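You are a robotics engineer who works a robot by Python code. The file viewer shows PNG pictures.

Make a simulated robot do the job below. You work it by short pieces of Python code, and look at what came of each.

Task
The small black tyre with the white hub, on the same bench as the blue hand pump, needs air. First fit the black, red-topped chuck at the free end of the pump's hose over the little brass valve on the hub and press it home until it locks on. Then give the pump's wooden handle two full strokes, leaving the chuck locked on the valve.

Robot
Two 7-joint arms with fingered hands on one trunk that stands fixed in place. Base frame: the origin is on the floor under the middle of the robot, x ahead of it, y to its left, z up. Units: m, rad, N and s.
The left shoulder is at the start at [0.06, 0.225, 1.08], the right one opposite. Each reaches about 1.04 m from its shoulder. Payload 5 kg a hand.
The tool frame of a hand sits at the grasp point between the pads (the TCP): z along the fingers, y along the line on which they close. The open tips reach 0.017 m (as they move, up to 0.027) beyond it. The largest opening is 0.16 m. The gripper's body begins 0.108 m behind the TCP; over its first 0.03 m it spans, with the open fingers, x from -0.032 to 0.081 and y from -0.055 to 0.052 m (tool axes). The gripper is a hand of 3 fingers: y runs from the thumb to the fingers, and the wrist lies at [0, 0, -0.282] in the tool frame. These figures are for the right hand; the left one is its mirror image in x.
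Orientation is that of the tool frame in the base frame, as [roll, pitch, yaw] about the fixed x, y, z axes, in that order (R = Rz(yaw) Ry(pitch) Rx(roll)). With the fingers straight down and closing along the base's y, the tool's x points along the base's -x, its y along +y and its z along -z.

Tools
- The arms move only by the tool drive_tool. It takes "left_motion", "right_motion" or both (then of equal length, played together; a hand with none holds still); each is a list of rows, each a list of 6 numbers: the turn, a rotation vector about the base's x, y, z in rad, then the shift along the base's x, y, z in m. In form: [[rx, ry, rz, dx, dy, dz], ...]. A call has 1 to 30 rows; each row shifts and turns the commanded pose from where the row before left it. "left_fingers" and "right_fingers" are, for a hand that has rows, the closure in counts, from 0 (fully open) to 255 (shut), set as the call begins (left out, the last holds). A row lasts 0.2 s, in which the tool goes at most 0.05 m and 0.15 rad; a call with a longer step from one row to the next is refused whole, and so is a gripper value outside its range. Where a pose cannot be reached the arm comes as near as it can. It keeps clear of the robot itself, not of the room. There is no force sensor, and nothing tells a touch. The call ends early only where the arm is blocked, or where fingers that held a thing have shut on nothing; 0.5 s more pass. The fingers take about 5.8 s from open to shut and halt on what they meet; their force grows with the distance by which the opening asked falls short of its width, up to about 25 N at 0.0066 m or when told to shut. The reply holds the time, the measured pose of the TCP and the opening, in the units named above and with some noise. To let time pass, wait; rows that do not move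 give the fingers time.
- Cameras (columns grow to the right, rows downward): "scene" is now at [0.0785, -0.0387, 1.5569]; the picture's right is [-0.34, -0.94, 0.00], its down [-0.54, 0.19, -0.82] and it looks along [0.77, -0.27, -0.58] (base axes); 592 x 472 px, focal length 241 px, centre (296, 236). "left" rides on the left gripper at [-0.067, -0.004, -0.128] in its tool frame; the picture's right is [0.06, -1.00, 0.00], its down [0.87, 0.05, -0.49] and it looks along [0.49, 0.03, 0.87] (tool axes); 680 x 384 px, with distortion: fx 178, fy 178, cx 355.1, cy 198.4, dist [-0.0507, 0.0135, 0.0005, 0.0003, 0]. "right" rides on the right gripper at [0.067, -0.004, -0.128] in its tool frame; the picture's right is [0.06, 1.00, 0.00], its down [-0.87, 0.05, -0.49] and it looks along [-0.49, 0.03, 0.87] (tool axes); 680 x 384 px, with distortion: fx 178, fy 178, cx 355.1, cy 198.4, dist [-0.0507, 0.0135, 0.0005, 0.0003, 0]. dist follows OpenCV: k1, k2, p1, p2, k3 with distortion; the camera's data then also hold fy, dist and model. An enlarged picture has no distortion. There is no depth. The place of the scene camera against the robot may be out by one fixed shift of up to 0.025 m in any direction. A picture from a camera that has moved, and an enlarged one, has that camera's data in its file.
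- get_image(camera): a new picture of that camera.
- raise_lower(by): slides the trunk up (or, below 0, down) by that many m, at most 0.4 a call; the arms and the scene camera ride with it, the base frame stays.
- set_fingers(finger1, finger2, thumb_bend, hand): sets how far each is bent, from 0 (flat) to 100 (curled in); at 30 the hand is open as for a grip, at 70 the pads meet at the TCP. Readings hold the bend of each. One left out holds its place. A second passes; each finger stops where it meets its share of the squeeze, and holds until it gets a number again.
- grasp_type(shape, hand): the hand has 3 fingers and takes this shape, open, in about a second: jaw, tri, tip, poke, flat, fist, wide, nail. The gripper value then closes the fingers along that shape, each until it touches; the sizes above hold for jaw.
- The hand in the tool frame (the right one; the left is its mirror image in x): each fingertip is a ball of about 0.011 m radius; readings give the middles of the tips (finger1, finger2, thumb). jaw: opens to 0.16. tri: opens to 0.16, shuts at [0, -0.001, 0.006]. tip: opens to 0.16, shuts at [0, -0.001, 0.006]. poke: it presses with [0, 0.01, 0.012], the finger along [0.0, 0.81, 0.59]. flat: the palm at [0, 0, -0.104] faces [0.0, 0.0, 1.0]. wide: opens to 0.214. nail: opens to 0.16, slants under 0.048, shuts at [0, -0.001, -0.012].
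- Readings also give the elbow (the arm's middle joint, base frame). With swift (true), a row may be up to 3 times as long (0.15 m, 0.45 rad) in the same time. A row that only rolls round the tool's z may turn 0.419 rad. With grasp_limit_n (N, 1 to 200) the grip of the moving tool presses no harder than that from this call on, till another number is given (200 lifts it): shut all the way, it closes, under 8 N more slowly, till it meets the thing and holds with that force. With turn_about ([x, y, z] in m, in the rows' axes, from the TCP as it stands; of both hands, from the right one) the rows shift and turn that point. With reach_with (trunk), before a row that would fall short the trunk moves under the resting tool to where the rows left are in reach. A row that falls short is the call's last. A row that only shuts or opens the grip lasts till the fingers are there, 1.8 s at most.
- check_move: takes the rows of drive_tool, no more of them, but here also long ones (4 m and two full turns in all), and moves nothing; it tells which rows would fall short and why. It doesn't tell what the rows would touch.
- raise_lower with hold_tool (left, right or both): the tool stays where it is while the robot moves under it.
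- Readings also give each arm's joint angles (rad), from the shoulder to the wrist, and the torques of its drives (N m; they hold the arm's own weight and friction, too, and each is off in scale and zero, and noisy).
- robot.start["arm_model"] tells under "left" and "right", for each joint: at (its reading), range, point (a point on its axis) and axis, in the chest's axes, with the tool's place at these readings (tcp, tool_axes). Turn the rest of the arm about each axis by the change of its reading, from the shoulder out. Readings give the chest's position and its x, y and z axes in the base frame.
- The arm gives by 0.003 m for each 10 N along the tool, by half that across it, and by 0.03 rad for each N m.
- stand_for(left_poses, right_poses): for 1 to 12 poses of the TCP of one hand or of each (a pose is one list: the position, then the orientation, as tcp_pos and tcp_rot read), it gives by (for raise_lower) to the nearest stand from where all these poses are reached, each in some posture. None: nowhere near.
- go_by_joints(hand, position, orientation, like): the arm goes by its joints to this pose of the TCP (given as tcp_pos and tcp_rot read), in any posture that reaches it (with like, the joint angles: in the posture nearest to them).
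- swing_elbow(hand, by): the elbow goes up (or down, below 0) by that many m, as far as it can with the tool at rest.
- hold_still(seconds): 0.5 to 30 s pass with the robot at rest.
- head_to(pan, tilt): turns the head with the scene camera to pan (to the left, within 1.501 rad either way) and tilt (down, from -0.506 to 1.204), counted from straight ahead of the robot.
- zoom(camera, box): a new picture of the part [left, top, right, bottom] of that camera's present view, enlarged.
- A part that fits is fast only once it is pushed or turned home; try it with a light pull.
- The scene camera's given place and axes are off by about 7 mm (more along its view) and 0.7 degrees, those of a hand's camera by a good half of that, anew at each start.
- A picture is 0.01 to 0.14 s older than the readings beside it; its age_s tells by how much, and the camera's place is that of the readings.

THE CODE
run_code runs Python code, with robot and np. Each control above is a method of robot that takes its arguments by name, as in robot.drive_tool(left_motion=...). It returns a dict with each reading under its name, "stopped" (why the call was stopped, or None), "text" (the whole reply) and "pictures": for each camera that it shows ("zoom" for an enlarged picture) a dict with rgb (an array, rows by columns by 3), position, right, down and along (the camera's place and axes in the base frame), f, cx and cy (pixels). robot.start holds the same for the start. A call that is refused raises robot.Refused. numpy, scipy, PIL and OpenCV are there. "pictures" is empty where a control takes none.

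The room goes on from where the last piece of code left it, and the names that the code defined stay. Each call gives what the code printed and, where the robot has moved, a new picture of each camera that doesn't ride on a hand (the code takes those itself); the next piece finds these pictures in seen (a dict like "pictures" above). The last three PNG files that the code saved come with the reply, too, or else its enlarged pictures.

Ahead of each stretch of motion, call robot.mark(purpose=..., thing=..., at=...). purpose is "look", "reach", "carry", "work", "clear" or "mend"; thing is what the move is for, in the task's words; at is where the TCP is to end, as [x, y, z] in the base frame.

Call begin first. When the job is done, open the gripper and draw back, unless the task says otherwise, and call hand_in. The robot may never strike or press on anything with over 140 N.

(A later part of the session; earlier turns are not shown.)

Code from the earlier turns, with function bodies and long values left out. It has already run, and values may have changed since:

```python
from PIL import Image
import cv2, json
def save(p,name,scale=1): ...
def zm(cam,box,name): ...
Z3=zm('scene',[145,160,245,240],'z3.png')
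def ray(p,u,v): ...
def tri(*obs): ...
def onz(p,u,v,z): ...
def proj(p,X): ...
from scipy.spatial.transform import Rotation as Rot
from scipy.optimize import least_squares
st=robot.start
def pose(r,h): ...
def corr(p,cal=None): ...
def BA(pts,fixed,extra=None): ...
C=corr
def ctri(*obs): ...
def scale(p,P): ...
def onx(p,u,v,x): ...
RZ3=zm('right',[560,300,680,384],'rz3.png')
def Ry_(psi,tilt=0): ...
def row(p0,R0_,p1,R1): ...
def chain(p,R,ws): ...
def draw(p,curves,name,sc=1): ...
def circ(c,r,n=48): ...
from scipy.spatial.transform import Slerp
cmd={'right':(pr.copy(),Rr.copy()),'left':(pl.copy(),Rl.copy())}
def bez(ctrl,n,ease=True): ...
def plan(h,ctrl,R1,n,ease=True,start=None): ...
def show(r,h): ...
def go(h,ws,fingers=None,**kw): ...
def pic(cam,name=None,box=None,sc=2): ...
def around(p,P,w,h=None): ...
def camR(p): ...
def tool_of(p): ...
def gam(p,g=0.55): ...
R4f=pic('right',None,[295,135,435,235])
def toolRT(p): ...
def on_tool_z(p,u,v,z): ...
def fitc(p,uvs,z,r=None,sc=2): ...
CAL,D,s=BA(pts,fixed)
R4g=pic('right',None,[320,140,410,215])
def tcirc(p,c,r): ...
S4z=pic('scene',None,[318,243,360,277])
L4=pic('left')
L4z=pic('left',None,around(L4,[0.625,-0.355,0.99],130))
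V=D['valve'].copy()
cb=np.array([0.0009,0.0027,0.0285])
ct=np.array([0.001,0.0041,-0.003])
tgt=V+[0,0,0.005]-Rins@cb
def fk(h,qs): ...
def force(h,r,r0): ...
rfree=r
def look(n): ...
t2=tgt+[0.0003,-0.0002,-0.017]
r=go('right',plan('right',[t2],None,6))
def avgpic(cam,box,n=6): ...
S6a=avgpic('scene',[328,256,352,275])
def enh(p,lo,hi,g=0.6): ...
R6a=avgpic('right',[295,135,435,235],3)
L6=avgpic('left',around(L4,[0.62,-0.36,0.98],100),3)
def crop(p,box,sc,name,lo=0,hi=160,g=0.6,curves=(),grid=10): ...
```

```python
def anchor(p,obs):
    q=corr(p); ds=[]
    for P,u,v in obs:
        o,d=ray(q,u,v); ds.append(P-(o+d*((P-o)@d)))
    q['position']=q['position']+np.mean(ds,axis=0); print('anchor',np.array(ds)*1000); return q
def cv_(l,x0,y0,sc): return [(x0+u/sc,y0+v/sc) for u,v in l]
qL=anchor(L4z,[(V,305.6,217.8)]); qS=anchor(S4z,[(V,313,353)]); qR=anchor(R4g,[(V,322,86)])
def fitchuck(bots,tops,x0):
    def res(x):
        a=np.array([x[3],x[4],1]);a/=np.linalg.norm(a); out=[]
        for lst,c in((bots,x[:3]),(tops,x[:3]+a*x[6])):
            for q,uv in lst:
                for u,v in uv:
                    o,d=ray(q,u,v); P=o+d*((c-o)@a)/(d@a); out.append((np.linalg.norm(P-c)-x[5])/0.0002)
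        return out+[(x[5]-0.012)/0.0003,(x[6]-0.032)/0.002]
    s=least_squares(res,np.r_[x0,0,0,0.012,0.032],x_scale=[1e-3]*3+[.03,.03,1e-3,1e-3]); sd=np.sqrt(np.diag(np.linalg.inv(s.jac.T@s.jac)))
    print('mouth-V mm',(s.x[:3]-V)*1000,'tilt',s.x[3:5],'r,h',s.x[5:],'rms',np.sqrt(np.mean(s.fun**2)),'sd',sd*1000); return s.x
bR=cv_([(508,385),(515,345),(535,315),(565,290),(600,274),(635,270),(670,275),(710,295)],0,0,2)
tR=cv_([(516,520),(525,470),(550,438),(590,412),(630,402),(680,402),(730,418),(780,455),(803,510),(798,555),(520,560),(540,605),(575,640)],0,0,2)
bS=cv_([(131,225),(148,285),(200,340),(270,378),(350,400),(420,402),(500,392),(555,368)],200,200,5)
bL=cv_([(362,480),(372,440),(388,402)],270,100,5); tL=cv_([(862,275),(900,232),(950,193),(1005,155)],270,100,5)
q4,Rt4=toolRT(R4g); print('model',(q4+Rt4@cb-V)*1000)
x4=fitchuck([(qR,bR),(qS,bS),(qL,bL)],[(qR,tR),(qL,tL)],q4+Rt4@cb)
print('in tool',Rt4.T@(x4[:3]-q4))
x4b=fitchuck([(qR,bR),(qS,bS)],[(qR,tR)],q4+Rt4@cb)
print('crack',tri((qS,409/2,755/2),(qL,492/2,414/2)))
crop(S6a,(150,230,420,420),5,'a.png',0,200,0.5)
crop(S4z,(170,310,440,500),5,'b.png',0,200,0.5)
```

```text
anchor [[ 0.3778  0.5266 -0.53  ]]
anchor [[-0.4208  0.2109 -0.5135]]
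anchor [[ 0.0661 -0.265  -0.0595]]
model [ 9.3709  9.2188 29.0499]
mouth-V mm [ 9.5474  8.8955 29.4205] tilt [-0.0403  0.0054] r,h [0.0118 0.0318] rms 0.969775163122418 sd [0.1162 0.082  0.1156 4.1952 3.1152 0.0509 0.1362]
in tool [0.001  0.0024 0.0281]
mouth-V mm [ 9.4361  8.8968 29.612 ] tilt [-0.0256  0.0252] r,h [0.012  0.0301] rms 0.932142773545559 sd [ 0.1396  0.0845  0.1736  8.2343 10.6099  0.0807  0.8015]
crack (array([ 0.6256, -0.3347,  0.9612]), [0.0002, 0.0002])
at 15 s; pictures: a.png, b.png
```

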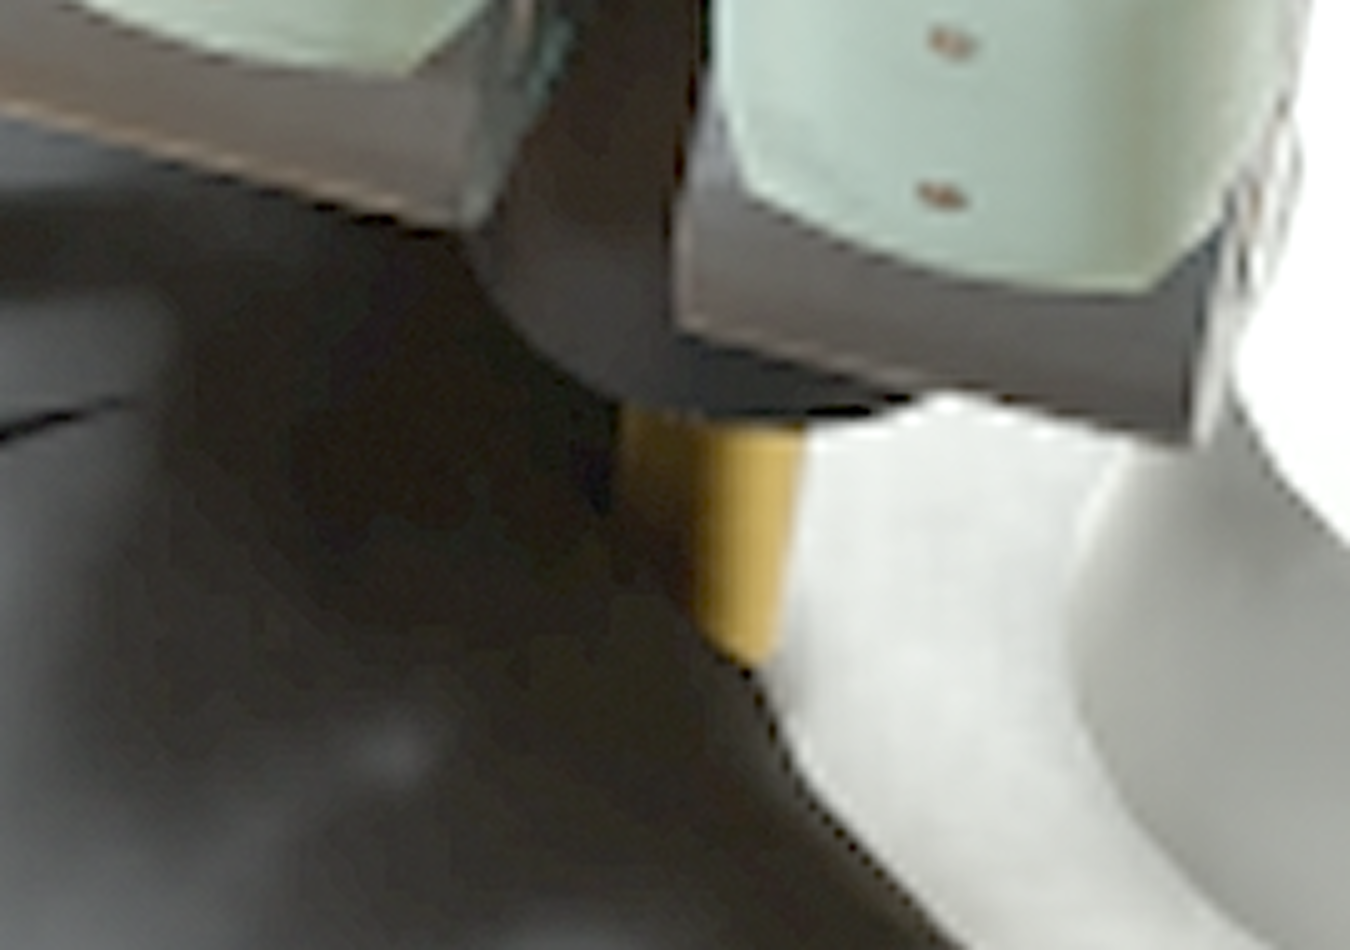

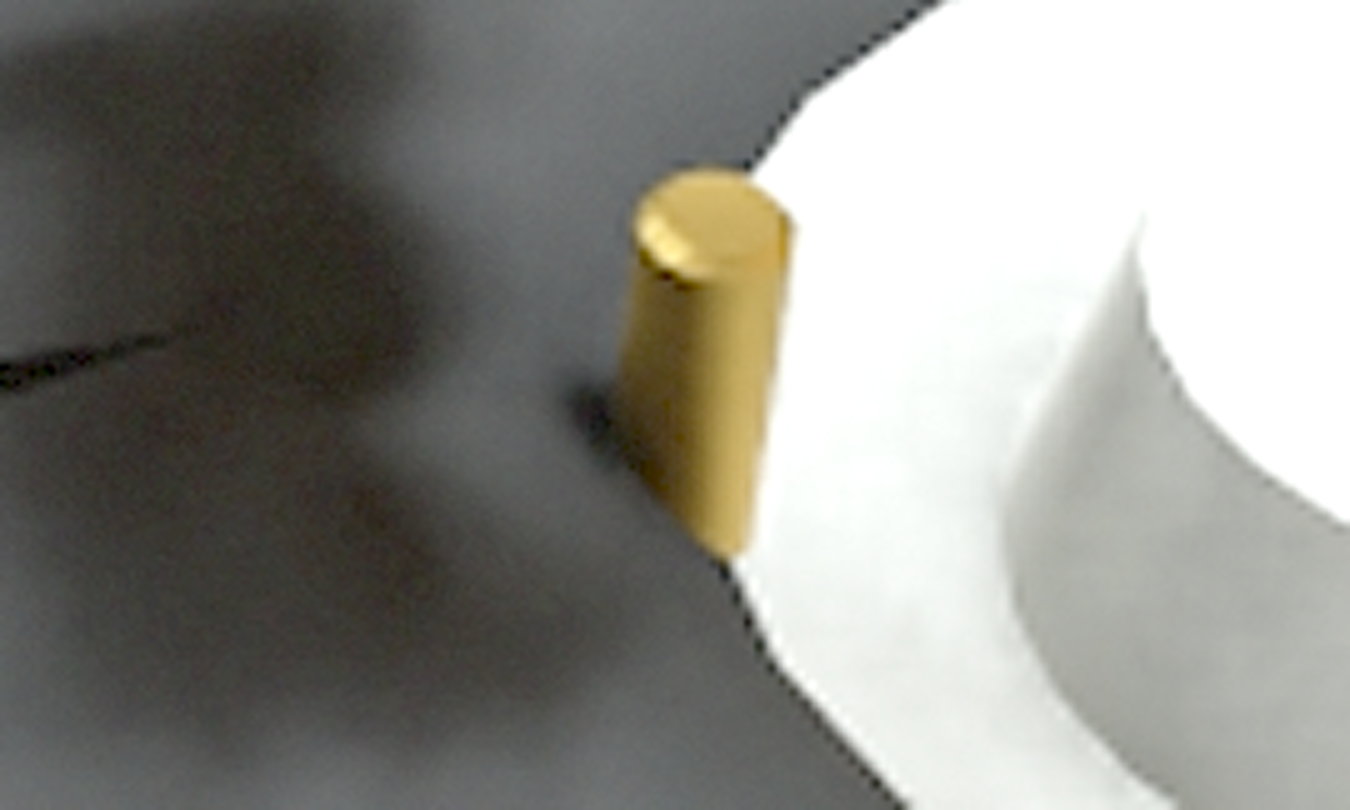

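```python
def onz_(q,u,v,z):
    o,d=ray(q,u,v); return o+d*(z-o[2])/d[2]
qRf=anchor(R4f,[(V,651/2,168/2)])
for zd in (0.9425,):
    print('valve base',onz_(qS,170+733/5,310+558/5,zd)-V, onz_(qR,637/2,88/2,zd)-V)
    Pb=onz_(qS,170+733/5,310+558/5,zd)
    qS6=anchor(S6a,[(Pb,150+753/5,230+667/5)])
    A4=[(325,40),(378,92),(440,126),(510,143),(580,143),(708,91),(755,40)]; A6=[(275,178),(335,232),(405,267),(485,287),(565,286),(700,230),(757,175)]
    PV=[onz_(qRf,u/2,v/2,zd) for u,v in A4]
    qR6=anchor(R6a,[(P,u/2,v/2) for P,(u,v) in zip(PV,A6)])
    qL6=anchor(L6,[(onz_(qL,a/2,b/2,0.958),u/2,v/2) for (a,b),(u,v) in zip([(492,414),(338,390),(325,421)],[(474,373),(265,339),(245,380)])])
    bR6=cv_([(555,315),(563,292),(583,267),(612,250),(645,244),(675,248),(700,260)],0,0,2)
    tR6=cv_([(558,440),(570,398),(600,367),(640,350),(680,349),(720,359),(773,435),(575,495),(600,522)],0,0,2)
    bS6=cv_([(470,240),(495,310),(555,372),(625,405),(710,423),(800,423),(880,410),(925,395)],150,230,5)
    tL6=cv_([(778,372),(830,295),(890,238),(965,188)],240,100,5)
    x6=fitchuck([(qR6,bR6),(qS6,bS6)],[(qR6,tR6),(qL6,tL6)],V)
    x6=fitchuck([(qR6,bR6),(qS6,bS6)],[(qR6,tR6)],V)
```

```text
anchor [[ 0.0611 -0.0283  0.0009]]
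valve base [ 0.0005 -0.0042 -0.0254] [-0.0018 -0.0022 -0.0254]
anchor [[-0.2401  0.0765 -0.2571]]
anchor [[-0.8974 -1.2428 -0.4413]
 [-0.8237 -1.2734 -0.4875]
 [-0.6927 -1.3804 -0.5195]
 [-0.6064 -1.9577 -0.6959]
 [-0.1822 -2.2175 -0.7263]
 [-0.6539 -1.7376 -0.6555]
 [ 0.1397 -2.0481 -0.6632]]
anchor [[ 0.3546  2.4925 -2.5268]
 [-0.1748  1.8892 -1.8261]
 [-0.2437  1.5957 -1.5514]]
mouth-V mm [-0.2935 -0.2249  2.1113] tilt [0.0025 0.0099] r,h [0.0119 0.0312] rms 1.3527632374337253 sd [0.1373 0.0895 0.1602 5.0297 3.4935 0.0653 0.1561]
mouth-V mm [-0.4696 -0.3532  2.5085] tilt [0.0266 0.056 ] r,h [0.0121 0.028 ] rms 0.9651024132917012 sd [ 0.1543  0.094   0.191   9.6102 11.9689  0.0911  0.7216]
at 15 s; pictures: none, as the robot has not moved
```

```python
t3=cmd['right'][0]+[0,0,-0.007]
robot.mark(purpose='work',thing='chuck onto the brass valve',at=t3.tolist())
r=go('right',plan('right',[t3],None,4)); print(force('right',r,rfree))
R7,S7=look(7)
```

```text
t 15.7 stopped None
  _tcp_pos [0.6215, -0.3623, 0.9966]
  _tcp_rot [3.111, 0.004, -2.269]
  _opening 0.0147
  _bend [67.0, 68.0, 67.0]
  _fingertips [[0.0144, 0.0177, 0.0055], [-0.015, 0.0156, 0.0048], [-0.0001, -0.0144, 0.0028]]
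  _joint angles [0.34, 0.536, 0.335, 1.435, -0.955, 1.484, -2.735]
  _joint torques [-1.47, -2.11, 0.32, 2.09, 0.22, -0.66, 0.1]
  chest [-0.001, 0.0012, 1.0811] cmd [ 0.6223 -0.3622  0.9772]
[  1.7   2.2 -39.3]
(array([ 0.6233, -0.3614,  0.9957]), array([ 3.111 ,  0.004 , -2.2686])) mouth-valve [ 0.0014  0.0006 -0.0006]
at 16 s; pictures: scene, r7.png, s7.png
```

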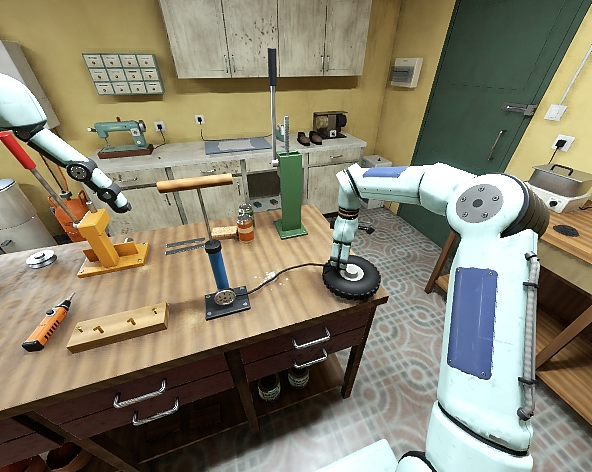

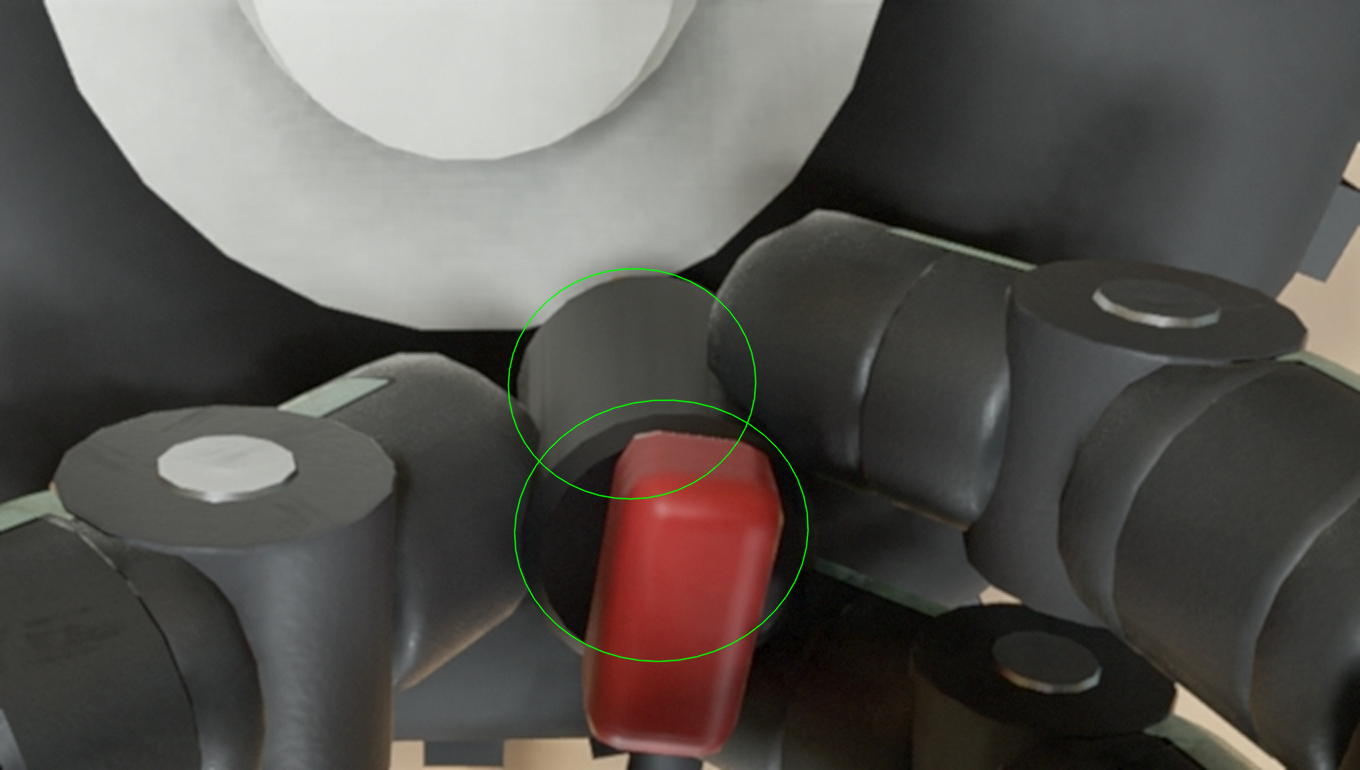

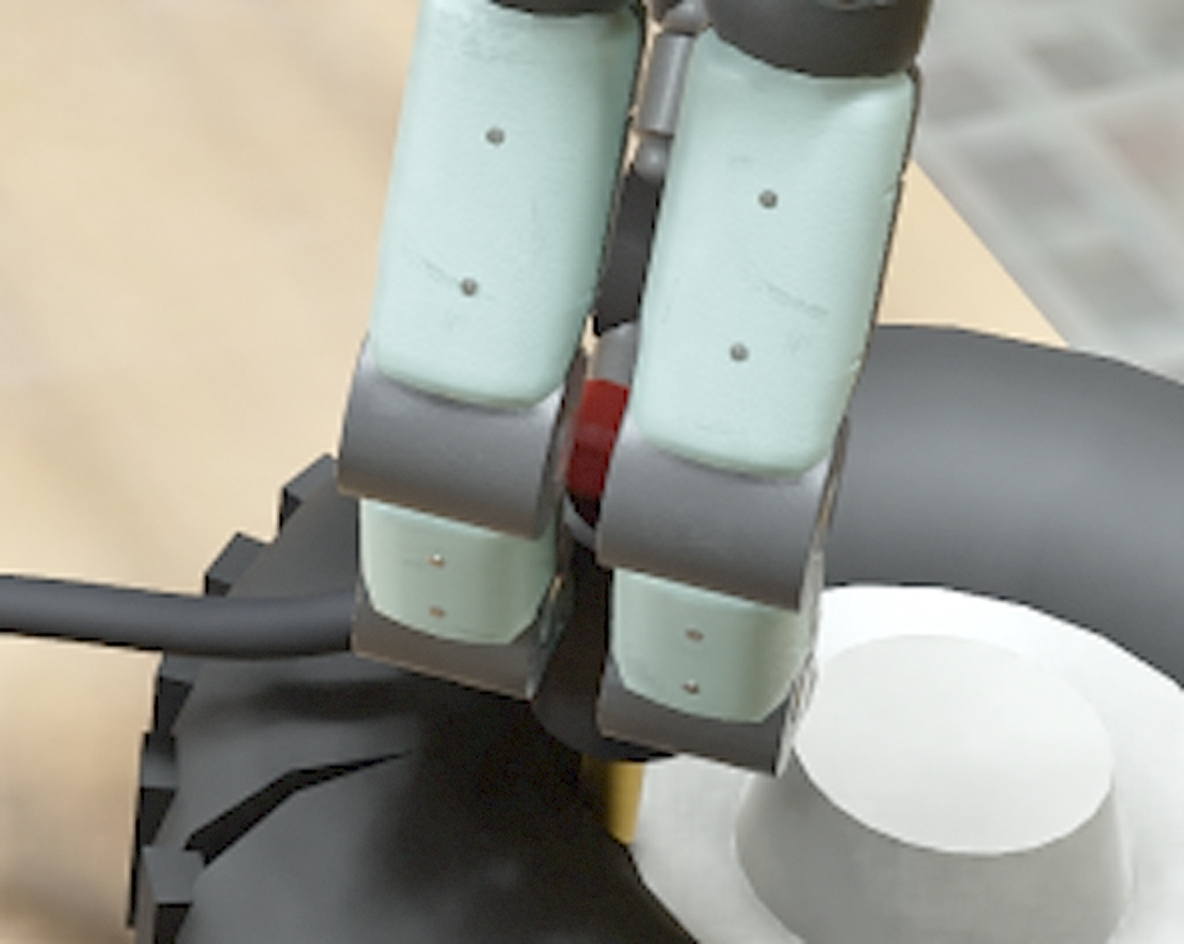

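```python
t4=cmd['right'][0].copy(); t4[2]=1.0022
robot.mark(purpose='work',thing='chuck on the brass valve (light pull)',at=t4.tolist())
r=go('right',plan('right',[t4],None,6)); print(force('right',r,rfree))
R8,S8=look(8)
```

```text
t 17.4 stopped None
  _tcp_pos [0.6238, -0.364, 1.0015]
  _tcp_rot [3.105, -0.002, -2.271]
  _opening 0.0122
  _bend [66.0, 68.0, 67.0]
  _fingertips [[0.0159, 0.0175, 0.0067], [-0.0153, 0.0152, 0.0056], [-0.0001, -0.0169, 0.0036]]
  _joint angles [0.332, 0.529, 0.33, 1.424, -0.958, 1.51, -2.747]
  _joint torques [-10.06, -27.36, 8.74, -11.15, 0.37, 0.38, 0.07]
  chest [0.0008, -0.0006, 1.0797] cmd [ 0.6223 -0.3622  1.0022]
[0.1 1.8 7.2]
(array([ 0.6223, -0.3628,  1.0008]), array([ 3.105 , -0.0033, -2.2702])) mouth-valve [ 0.0002 -0.0009  0.0046]
at 17 s; pictures: scene, r8.png, s8.png
```

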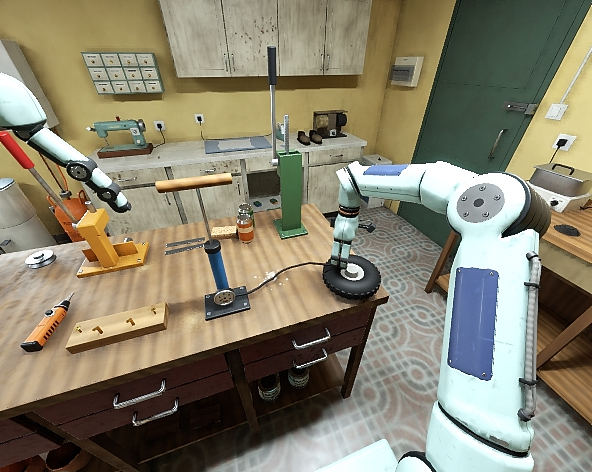

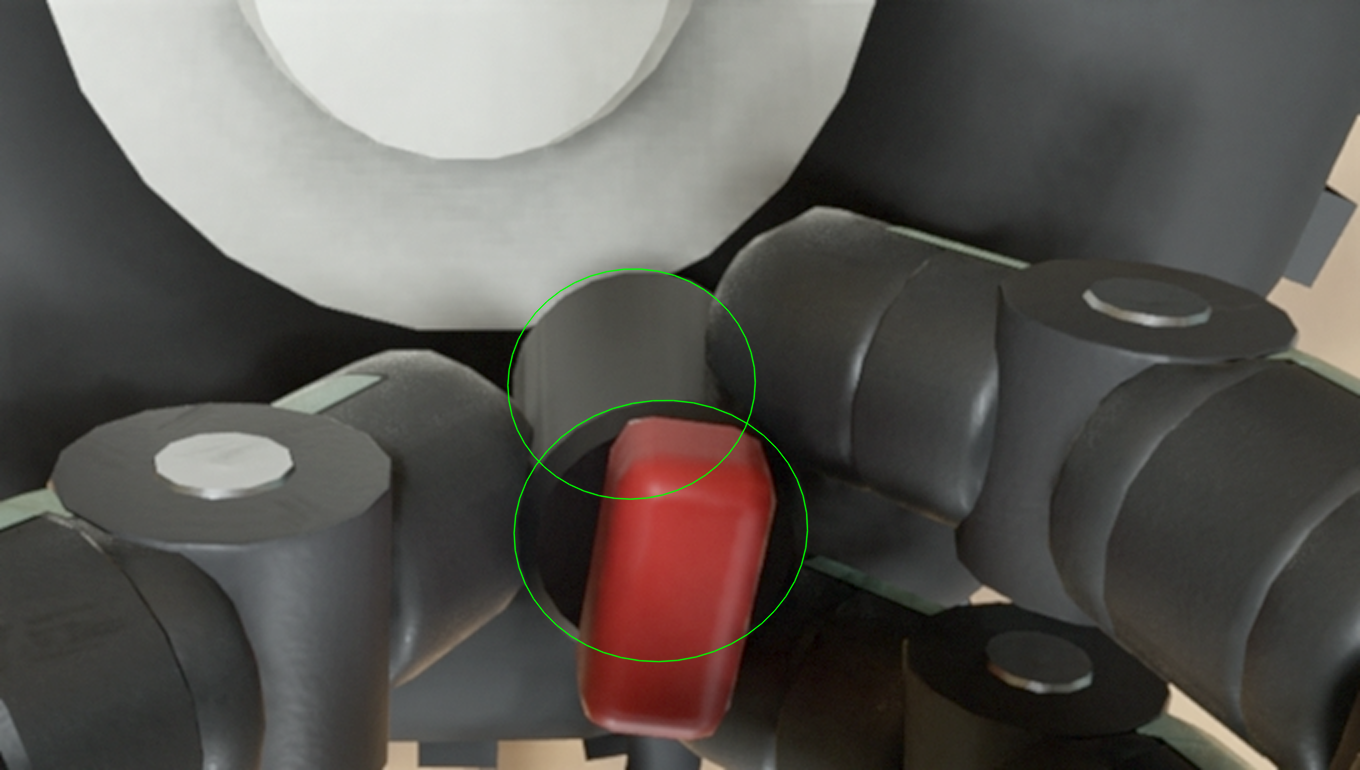

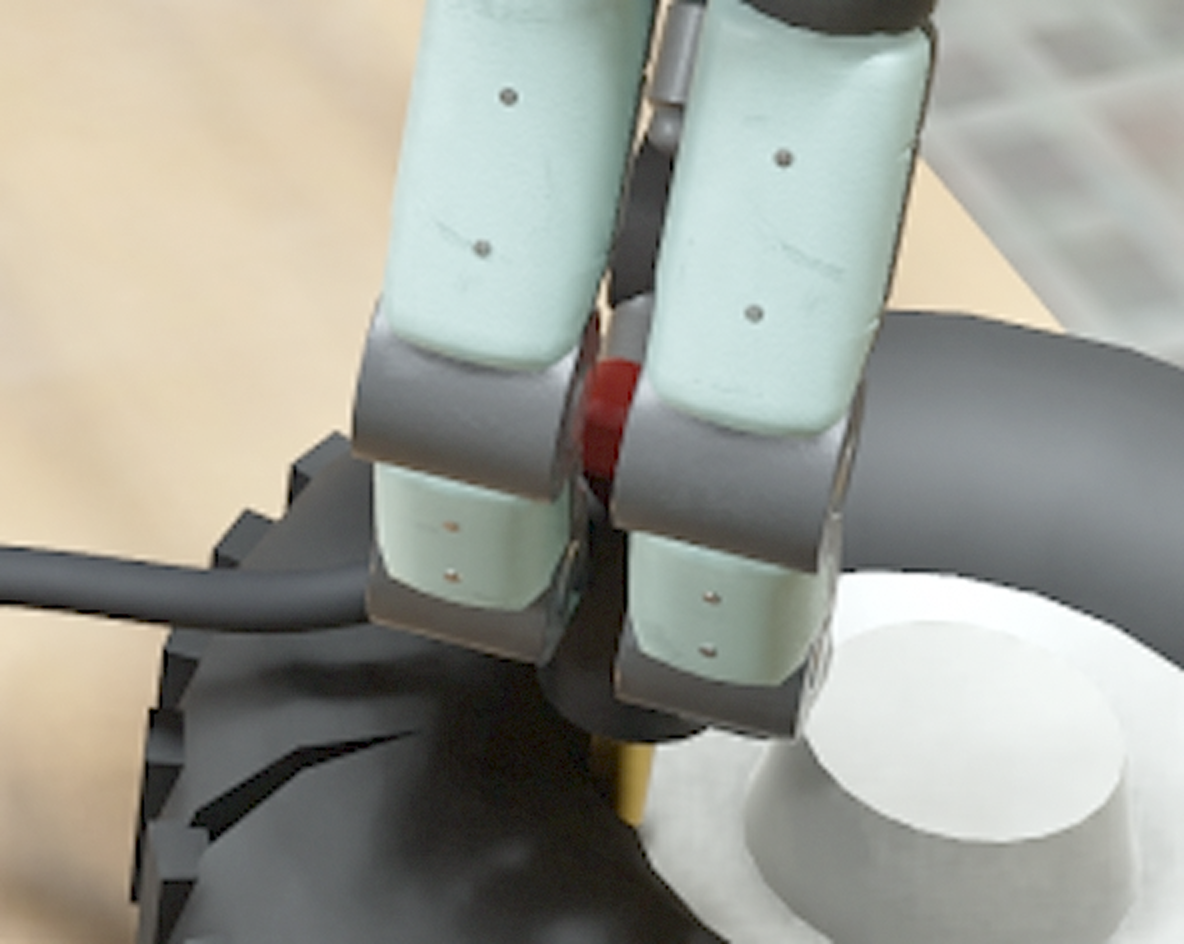

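```python
t5=cmd['right'][0].copy(); t5[2]=0.9975; t5[1]+=0.0008
robot.mark(purpose='work',thing='chuck on the brass valve',at=t5.tolist())
r=go('right',plan('right',[t5],None,3)); print(force('right',r,rfree))
away=np.array([0.55,-0.42,1.16])
robot.mark(purpose='clear',thing='chuck on the brass valve',at=away.tolist())
r=go('right',[cmd['right']],fingers=170)
R9,S9=look(9)
```

```text
t 18.2 stopped None
  _tcp_pos [0.6238, -0.3627, 0.9993]
  _tcp_rot [3.106, 0.0, -2.271]
  _opening 0.0124
  _bend [66.0, 68.0, 67.0]
  _fingertips [[0.0159, 0.0175, 0.0067], [-0.0153, 0.0152, 0.0056], [-0.0001, -0.0169, 0.0036]]
  _joint angles [0.332, 0.532, 0.33, 1.429, -0.958, 1.499, -2.738]
  _joint torques [-7.53, -25.5, 6.77, -8.93, 0.03, 0.34, 0.02]
  chest [0.0006, -0.0003, 1.0798] cmd [ 0.6223 -0.3614  0.9975]
[-2.8 -0.2  2.8]
t 19.2 stopped None
  _tcp_pos [0.6232, -0.3609, 0.9998]
  _tcp_rot [3.105, -0.002, -2.27]
  _opening 0.0548
  _bend [57.0, 57.0, 56.0]
  _fingertips [[0.0148, 0.0373, 0.006], [-0.0148, 0.0376, 0.0063], [-0.0005, -0.038, 0.0056]]
  _joint angles [0.332, 0.532, 0.33, 1.429, -0.956, 1.503, -2.742]
  _joint torques [-8.07, -23.38, 6.42, -8.69, -0.06, 0.27, -0.09]
  chest [0.0004, -0.0003, 1.0798] cmd [ 0.6223 -0.3614  0.9975]
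(array([ 0.6227, -0.36  ,  0.9977]), array([ 3.1034, -0.0018, -2.2702])) mouth-valve [0.0006 0.0021 0.0015]
at 19 s; pictures: scene, r9.png, s9.png
```

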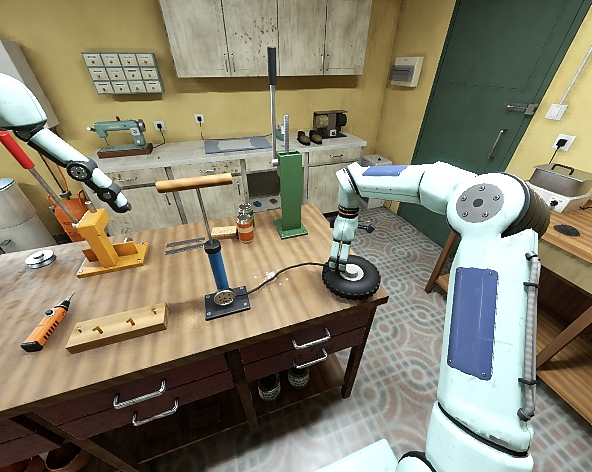

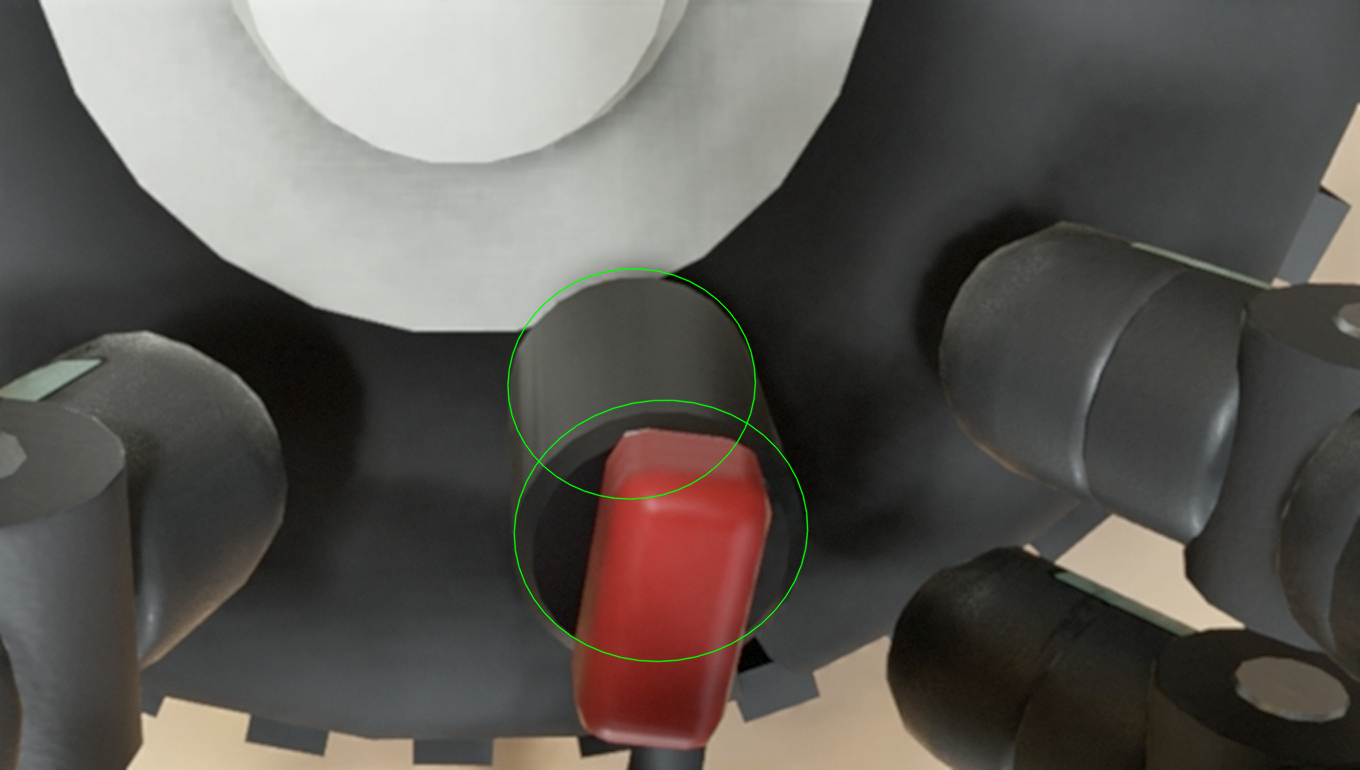

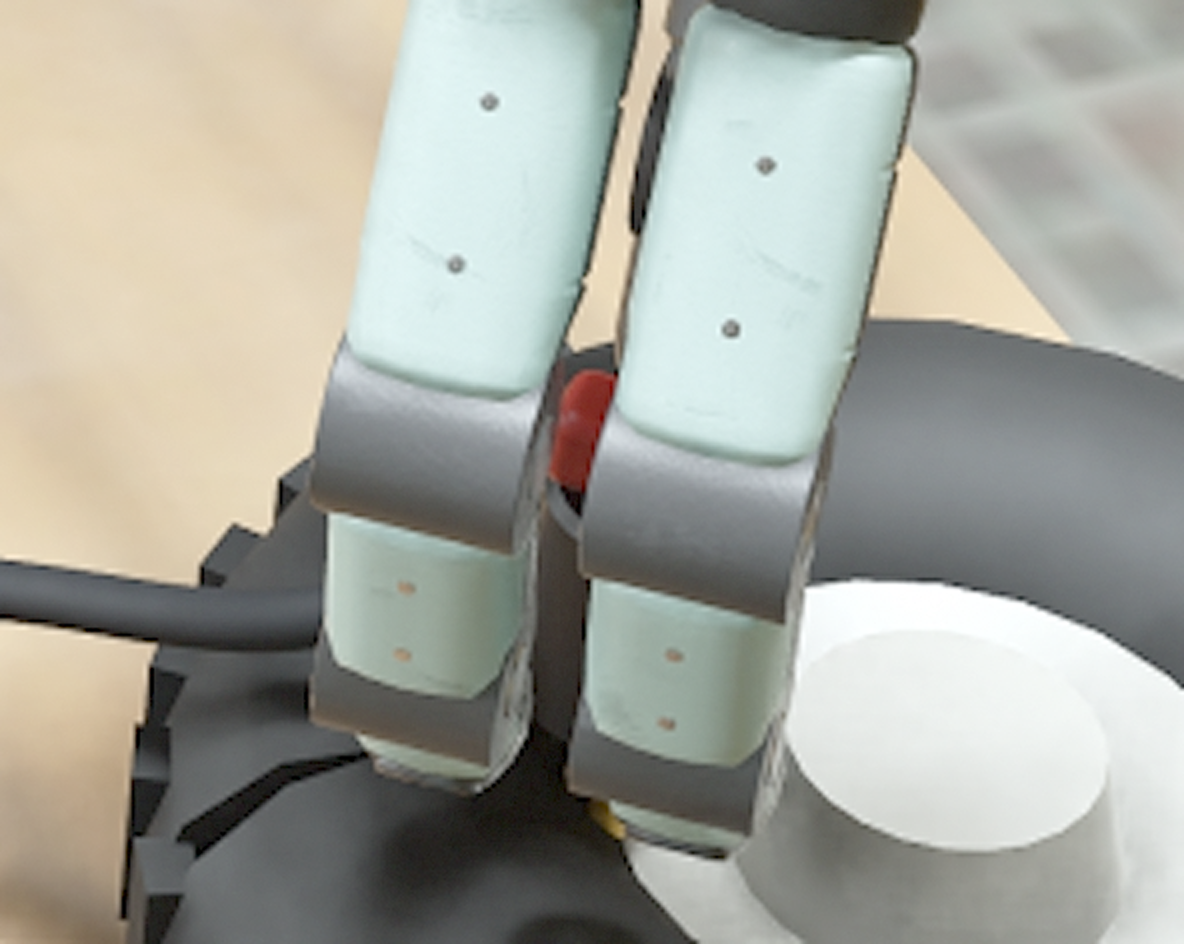

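```python
p0=cmd['right'][0]
away=np.array([0.53,-0.43,1.17])
robot.mark(purpose='clear',thing='chuck on the brass valve',at=away.tolist())
P,u=bez([p0,p0+[0,0,0.09],p0+[0,0,0.14],away],12)
sl=Slerp([0,1],Rot.from_matrix([cmd['right'][1],Ry_(25)]))
ws=[(P[i],sl(np.clip((u[i]-0.15)/0.85,0,1)).as_matrix()) for i in range(len(P))]
print(robot.check_move(right_motion=chain(*cmd['right'],ws))['text'])
r=go('right',ws,fingers=70)
S10=pic('scene','s10.png',[305,235,400,311])
S10g=pic('scene','s10g.png',[200,275,250,315])
print('handle end',ctri((Z3,512,109),(RZ3,215,163)), 'rod',D['rodbase'], (D['b1']+D['b2']+D['b3']+D['b4'])/4)
print('handle',[onx(C(Z3),u,v,0.650) for u,v in[(76,162),(512,109),(303,135),(313,170),(383,468)]])
S10h=pic('scene','s10h.png',[135,160,275,272])
Hc=np.array([0.650,0.065,1.323])
for psi in (-90,90):
  for tilt in (20,25,30):
    RH=Ry_(psi,tilt); gH=Hc-RH@[0,0,0.0065]; preH=gH-RH@[0,0,0.06]
    ws=plan('left',[[0.55,0.14,1.42],preH-RH@[0,0,0.04],preH],RH,18)+[(gH,RH),(gH-[0,0,0.08],RH),(gH-[0,0,0.17],RH),(gH+[0,0,0.02],RH)]
    print(psi,tilt,robot.check_move(left_motion=chain(*cmd['left'],ws))['text'].split('\n')[0])
```

```text
every row is in reach
right fingertips at the last pose, as now bent (base frame): [[0.501, -0.403, 1.166], [0.528, -0.39, 1.166], [0.547, -0.465, 1.167]]
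t 22.0 stopped None
  _tcp_pos [0.527, -0.4303, 1.1713]
  _tcp_rot [-3.141, 0.005, -2.703]
  _opening 0.1126
  _bend [41.0, 41.0, 42.0]
  _fingertips [[0.0156, 0.068, 0.0058], [-0.015, 0.0679, 0.0058], [0.0001, -0.0701, 0.005]]
  _joint angles [0.319, 0.202, 0.225, 1.382, -0.974, 1.845, -2.681]
  _joint torques [-5.43, -17.29, 4.97, -9.75, -0.04, 0.23, -0.1]
  chest [0.0006, -0.0001, 1.0799] cmd [ 0.53 -0.43  1.17]
handle end (array([ 0.6497, -0.0492,  1.3242]), [0.0007, 0.0007]) rod [0.6483 0.0302 1.1491] [0.6514 0.0294 0.9163]
handle [array([0.65  , 0.1102, 1.3233]), array([ 0.65  , -0.0492,  1.3234]), array([0.65  , 0.0302, 1.3231]), array([0.65  , 0.0299, 1.3085]), array([0.65  , 0.0324, 1.1638])]
-90 20 left hand would fall short: row 7, 8, 9, 10, 11, 12, 13, 14, 15, 16, 17 (row 7: joint 6 at its end (1 is at the shoulder); short by 0.014 m and 0.087 rad; another posture of the arm reaches the last pose; with reach_with the robot looks for a place from which the rows are in reach)
-90 25 every row is in reach
-90 30 every row is in reach
90 20 left hand would fall short: row 12, 13, 14, 15, 16, 17 (row 12: joint 6 at its end (1 is at the shoulder); short by 0.009 m and 0.052 rad; another posture of the arm reaches the last pose; with reach_with the robot looks for a place from which the rows are in reach)
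90 25 every row is in reach
90 30 every row is in reach
at 22 s; pictures: scene, s10.png, s10g.png, s10h.png
```

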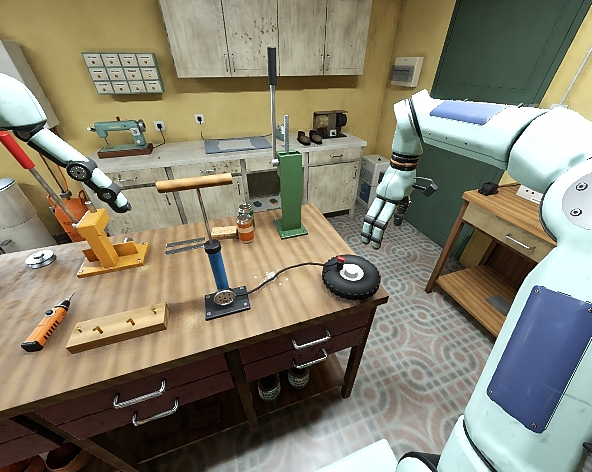

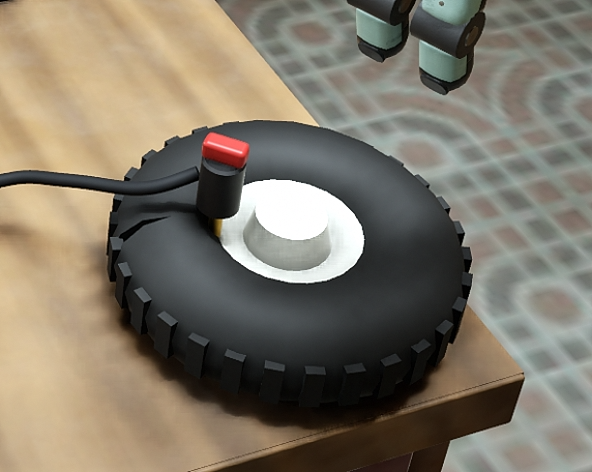

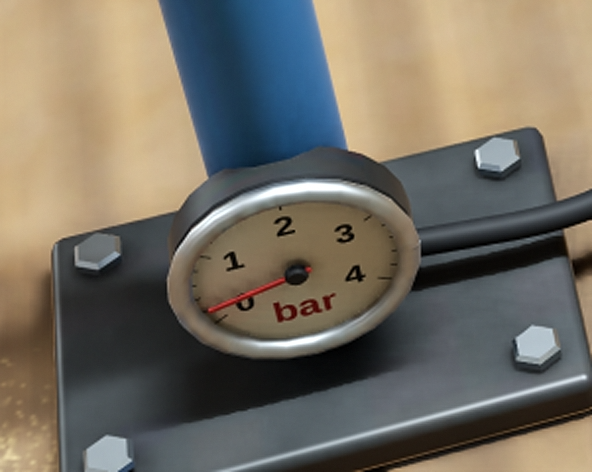

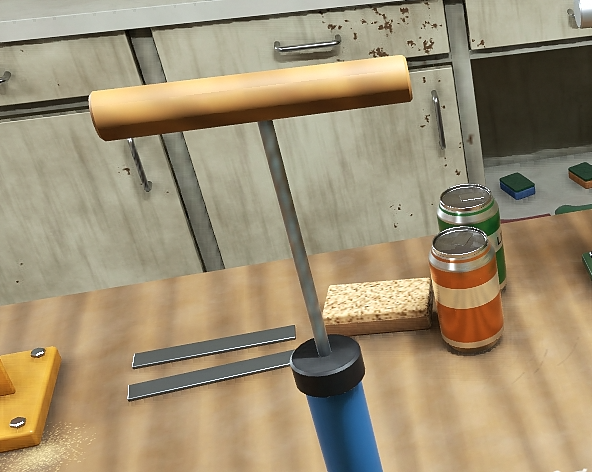

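```python
RH=Ry_(-90,27); Hc=np.array([0.650,0.065,1.3235]); gH=Hc-RH@[0,0,0.0065]; preH=gH-RH@[0,0,0.05]
ws=plan('left',[[0.55,0.14,1.41],preH-RH@[0,0,0.035],preH],RH,18)
t=robot.check_move(left_motion=chain(*cmd['left'],ws+[(gH,RH),(gH-[0,0,0.17],RH),(gH+[0,0,0.02],RH)]))['text']; print(t)
assert t.startswith('every')
robot.mark(purpose='reach',thing="pump's wooden handle",at=gH.tolist())
r=go('left',ws,fingers=145)
L11=pic('left'); print(tool_of(L11))
def ycirc(y,x=0.650,z=1.3235,r=0.0135): return [np.array([x+r*np.cos(t),y,z+r*np.sin(t)]) for t in np.linspace(0,2*np.pi,40)]
hc=[ycirc(y) for y in(-0.0495,0.03,0.065,0.110)]
draw(L11,hc,'l11.png',2)
S11=pic('scene',None,[110,130,270,258]); draw(S11,hc,'s11.png',2);
```

```text
every row is in reach
left fingertips at the last pose, as now bent (base frame): [[0.731, 0.05, 1.386], [0.731, 0.08, 1.386], [0.567, 0.065, 1.303]]
t 26.1 stopped None
  _tcp_pos [0.6235, 0.0645, 1.3748]
  _tcp_rot [2.672, 0.004, 1.57]
  _opening 0.0685
  _bend [53.0, 53.0, 53.0]
  _fingertips [[-0.015, 0.0452, 0.0071], [0.0157, 0.0456, 0.0069], [0.0003, -0.0471, 0.0047]]
  _joint angles [-0.635, 0.469, 0.044, 0.876, -1.199, 1.946, -0.12]
  _joint torques [-6.29, -23.3, 3.41, -6.66, -0.3, -0.99, 0.08]
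  chest [0.0008, 0.0001, 1.0799] cmd [0.6243 0.065  1.3738]
(array([0.6246, 0.0638, 1.3763]), array([2.673 , 0.002 , 1.5711]))
at 26 s; pictures: scene, l11.png, s11.png
```

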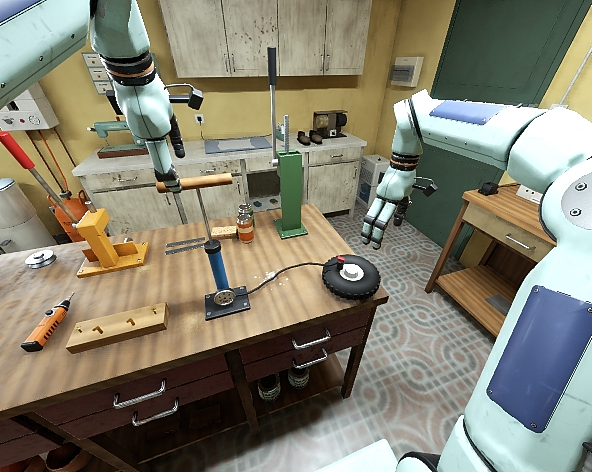

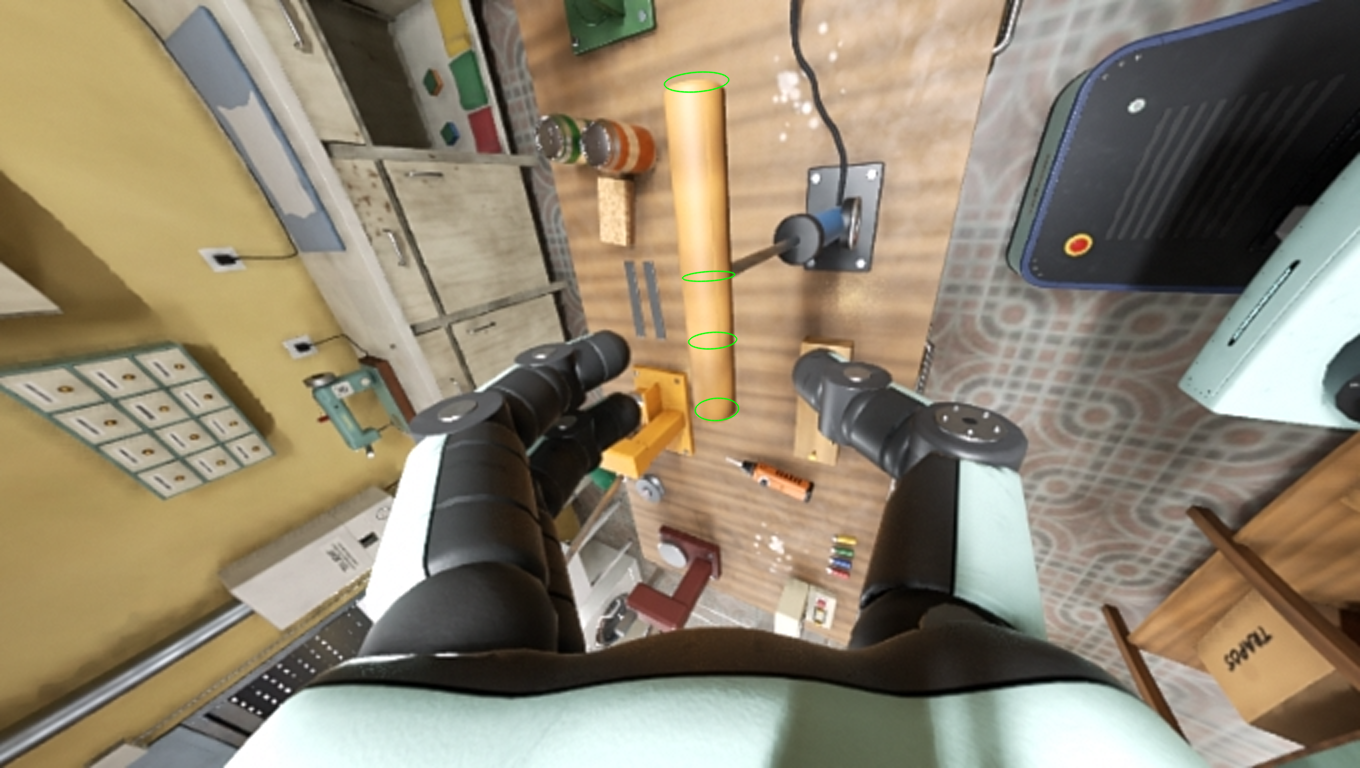

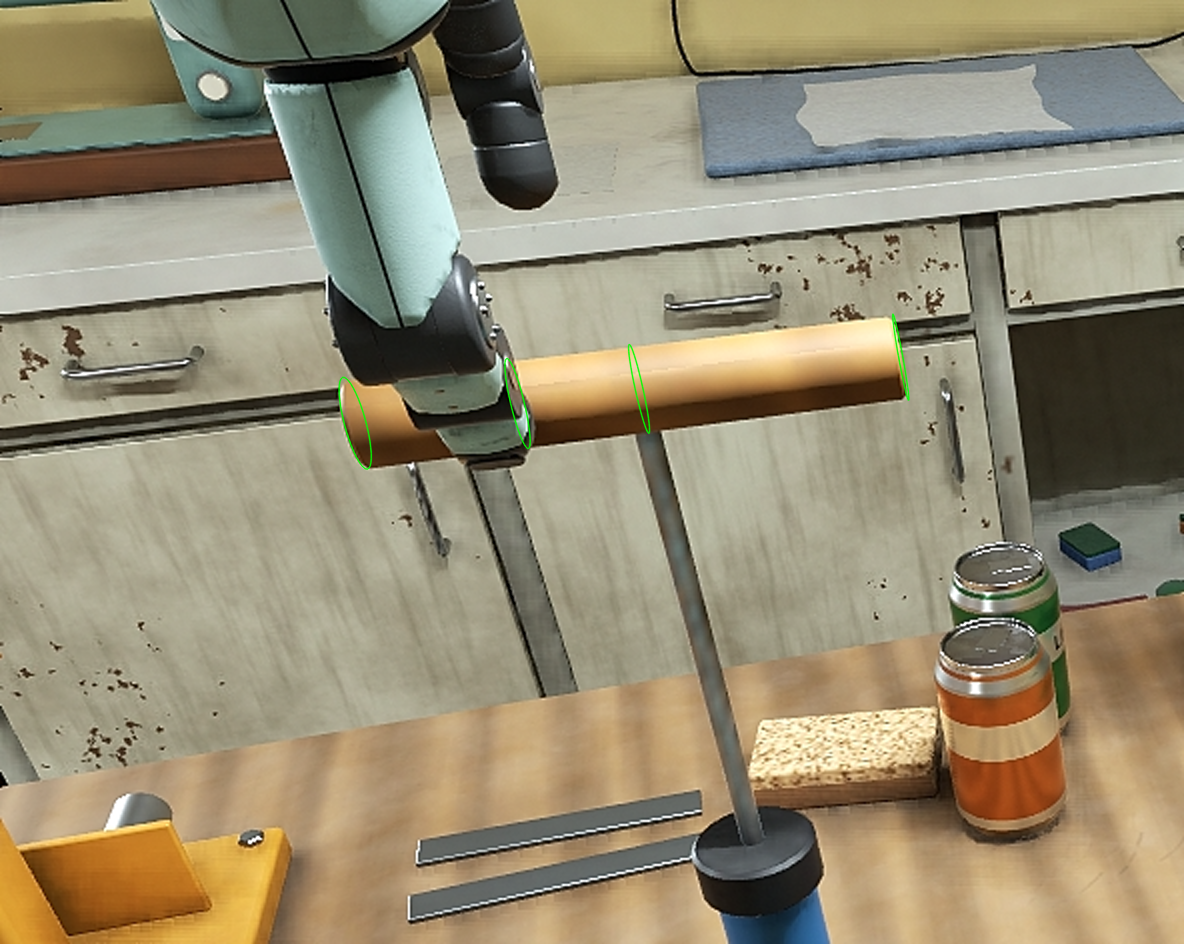

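```python
gH=gH+[0.0005,0,0]
robot.mark(purpose='reach',thing="pump's wooden handle",at=gH.tolist())
r=go('left',plan('left',[gH],None,6),fingers=188); lfree=r
r=go('left',[cmd['left']],fingers=255); print(force('left',r,lfree))
L12=pic('left'); print(tool_of(L12))
L12z=pic('left',None,[270,110,470,250]); draw(L12z,hc,'l12.png',2)
S12=pic('scene',None,[110,130,270,258]); draw(S12,hc,'s12.png',2);
```

```text
t 27.7 stopped None
  _tcp_pos [0.6481, 0.0655, 1.3296]
  _tcp_rot [2.672, 0.004, 1.57]
  _opening 0.0422
  _bend [60.0, 60.0, 60.0]
  _fingertips [[-0.0154, 0.032, 0.0057], [0.0148, 0.0327, 0.0062], [-0.0004, -0.0323, 0.0049]]
  _joint angles [-0.569, 0.461, 0.07, 1.009, -1.119, 1.768, -0.003]
  _joint torques [-6.53, -24.01, 4.14, -6.92, -0.3, -1.0, 0.07]
  chest [0.0007, -0.0, 1.0799] cmd [0.6475 0.065  1.3293]
t 29.6 stopped None
  _tcp_pos [0.6485, 0.0649, 1.3308]
  _tcp_rot [2.672, 0.004, 1.57]
  _opening 0.0218
  _bend [65.0, 65.0, 65.0]
  _fingertips [[-0.0151, 0.0204, 0.0059], [0.0148, 0.0199, 0.0063], [-0.0004, -0.0217, 0.0032]]
  _joint angles [-0.569, 0.463, 0.07, 1.011, -1.117, 1.768, -0.002]
  _joint torques [-8.35, -27.04, 4.06, -9.02, -0.84, -2.05, 0.0]
  chest [0.0009, -0.0, 1.0798] cmd [0.6475 0.065  1.3293]
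[ 0.7 -0.3  5.8]
(array([0.6489, 0.0656, 1.3305]), array([2.6747, 0.0038, 1.5715]))
at 30 s; pictures: scene, l12.png, s12.png
```

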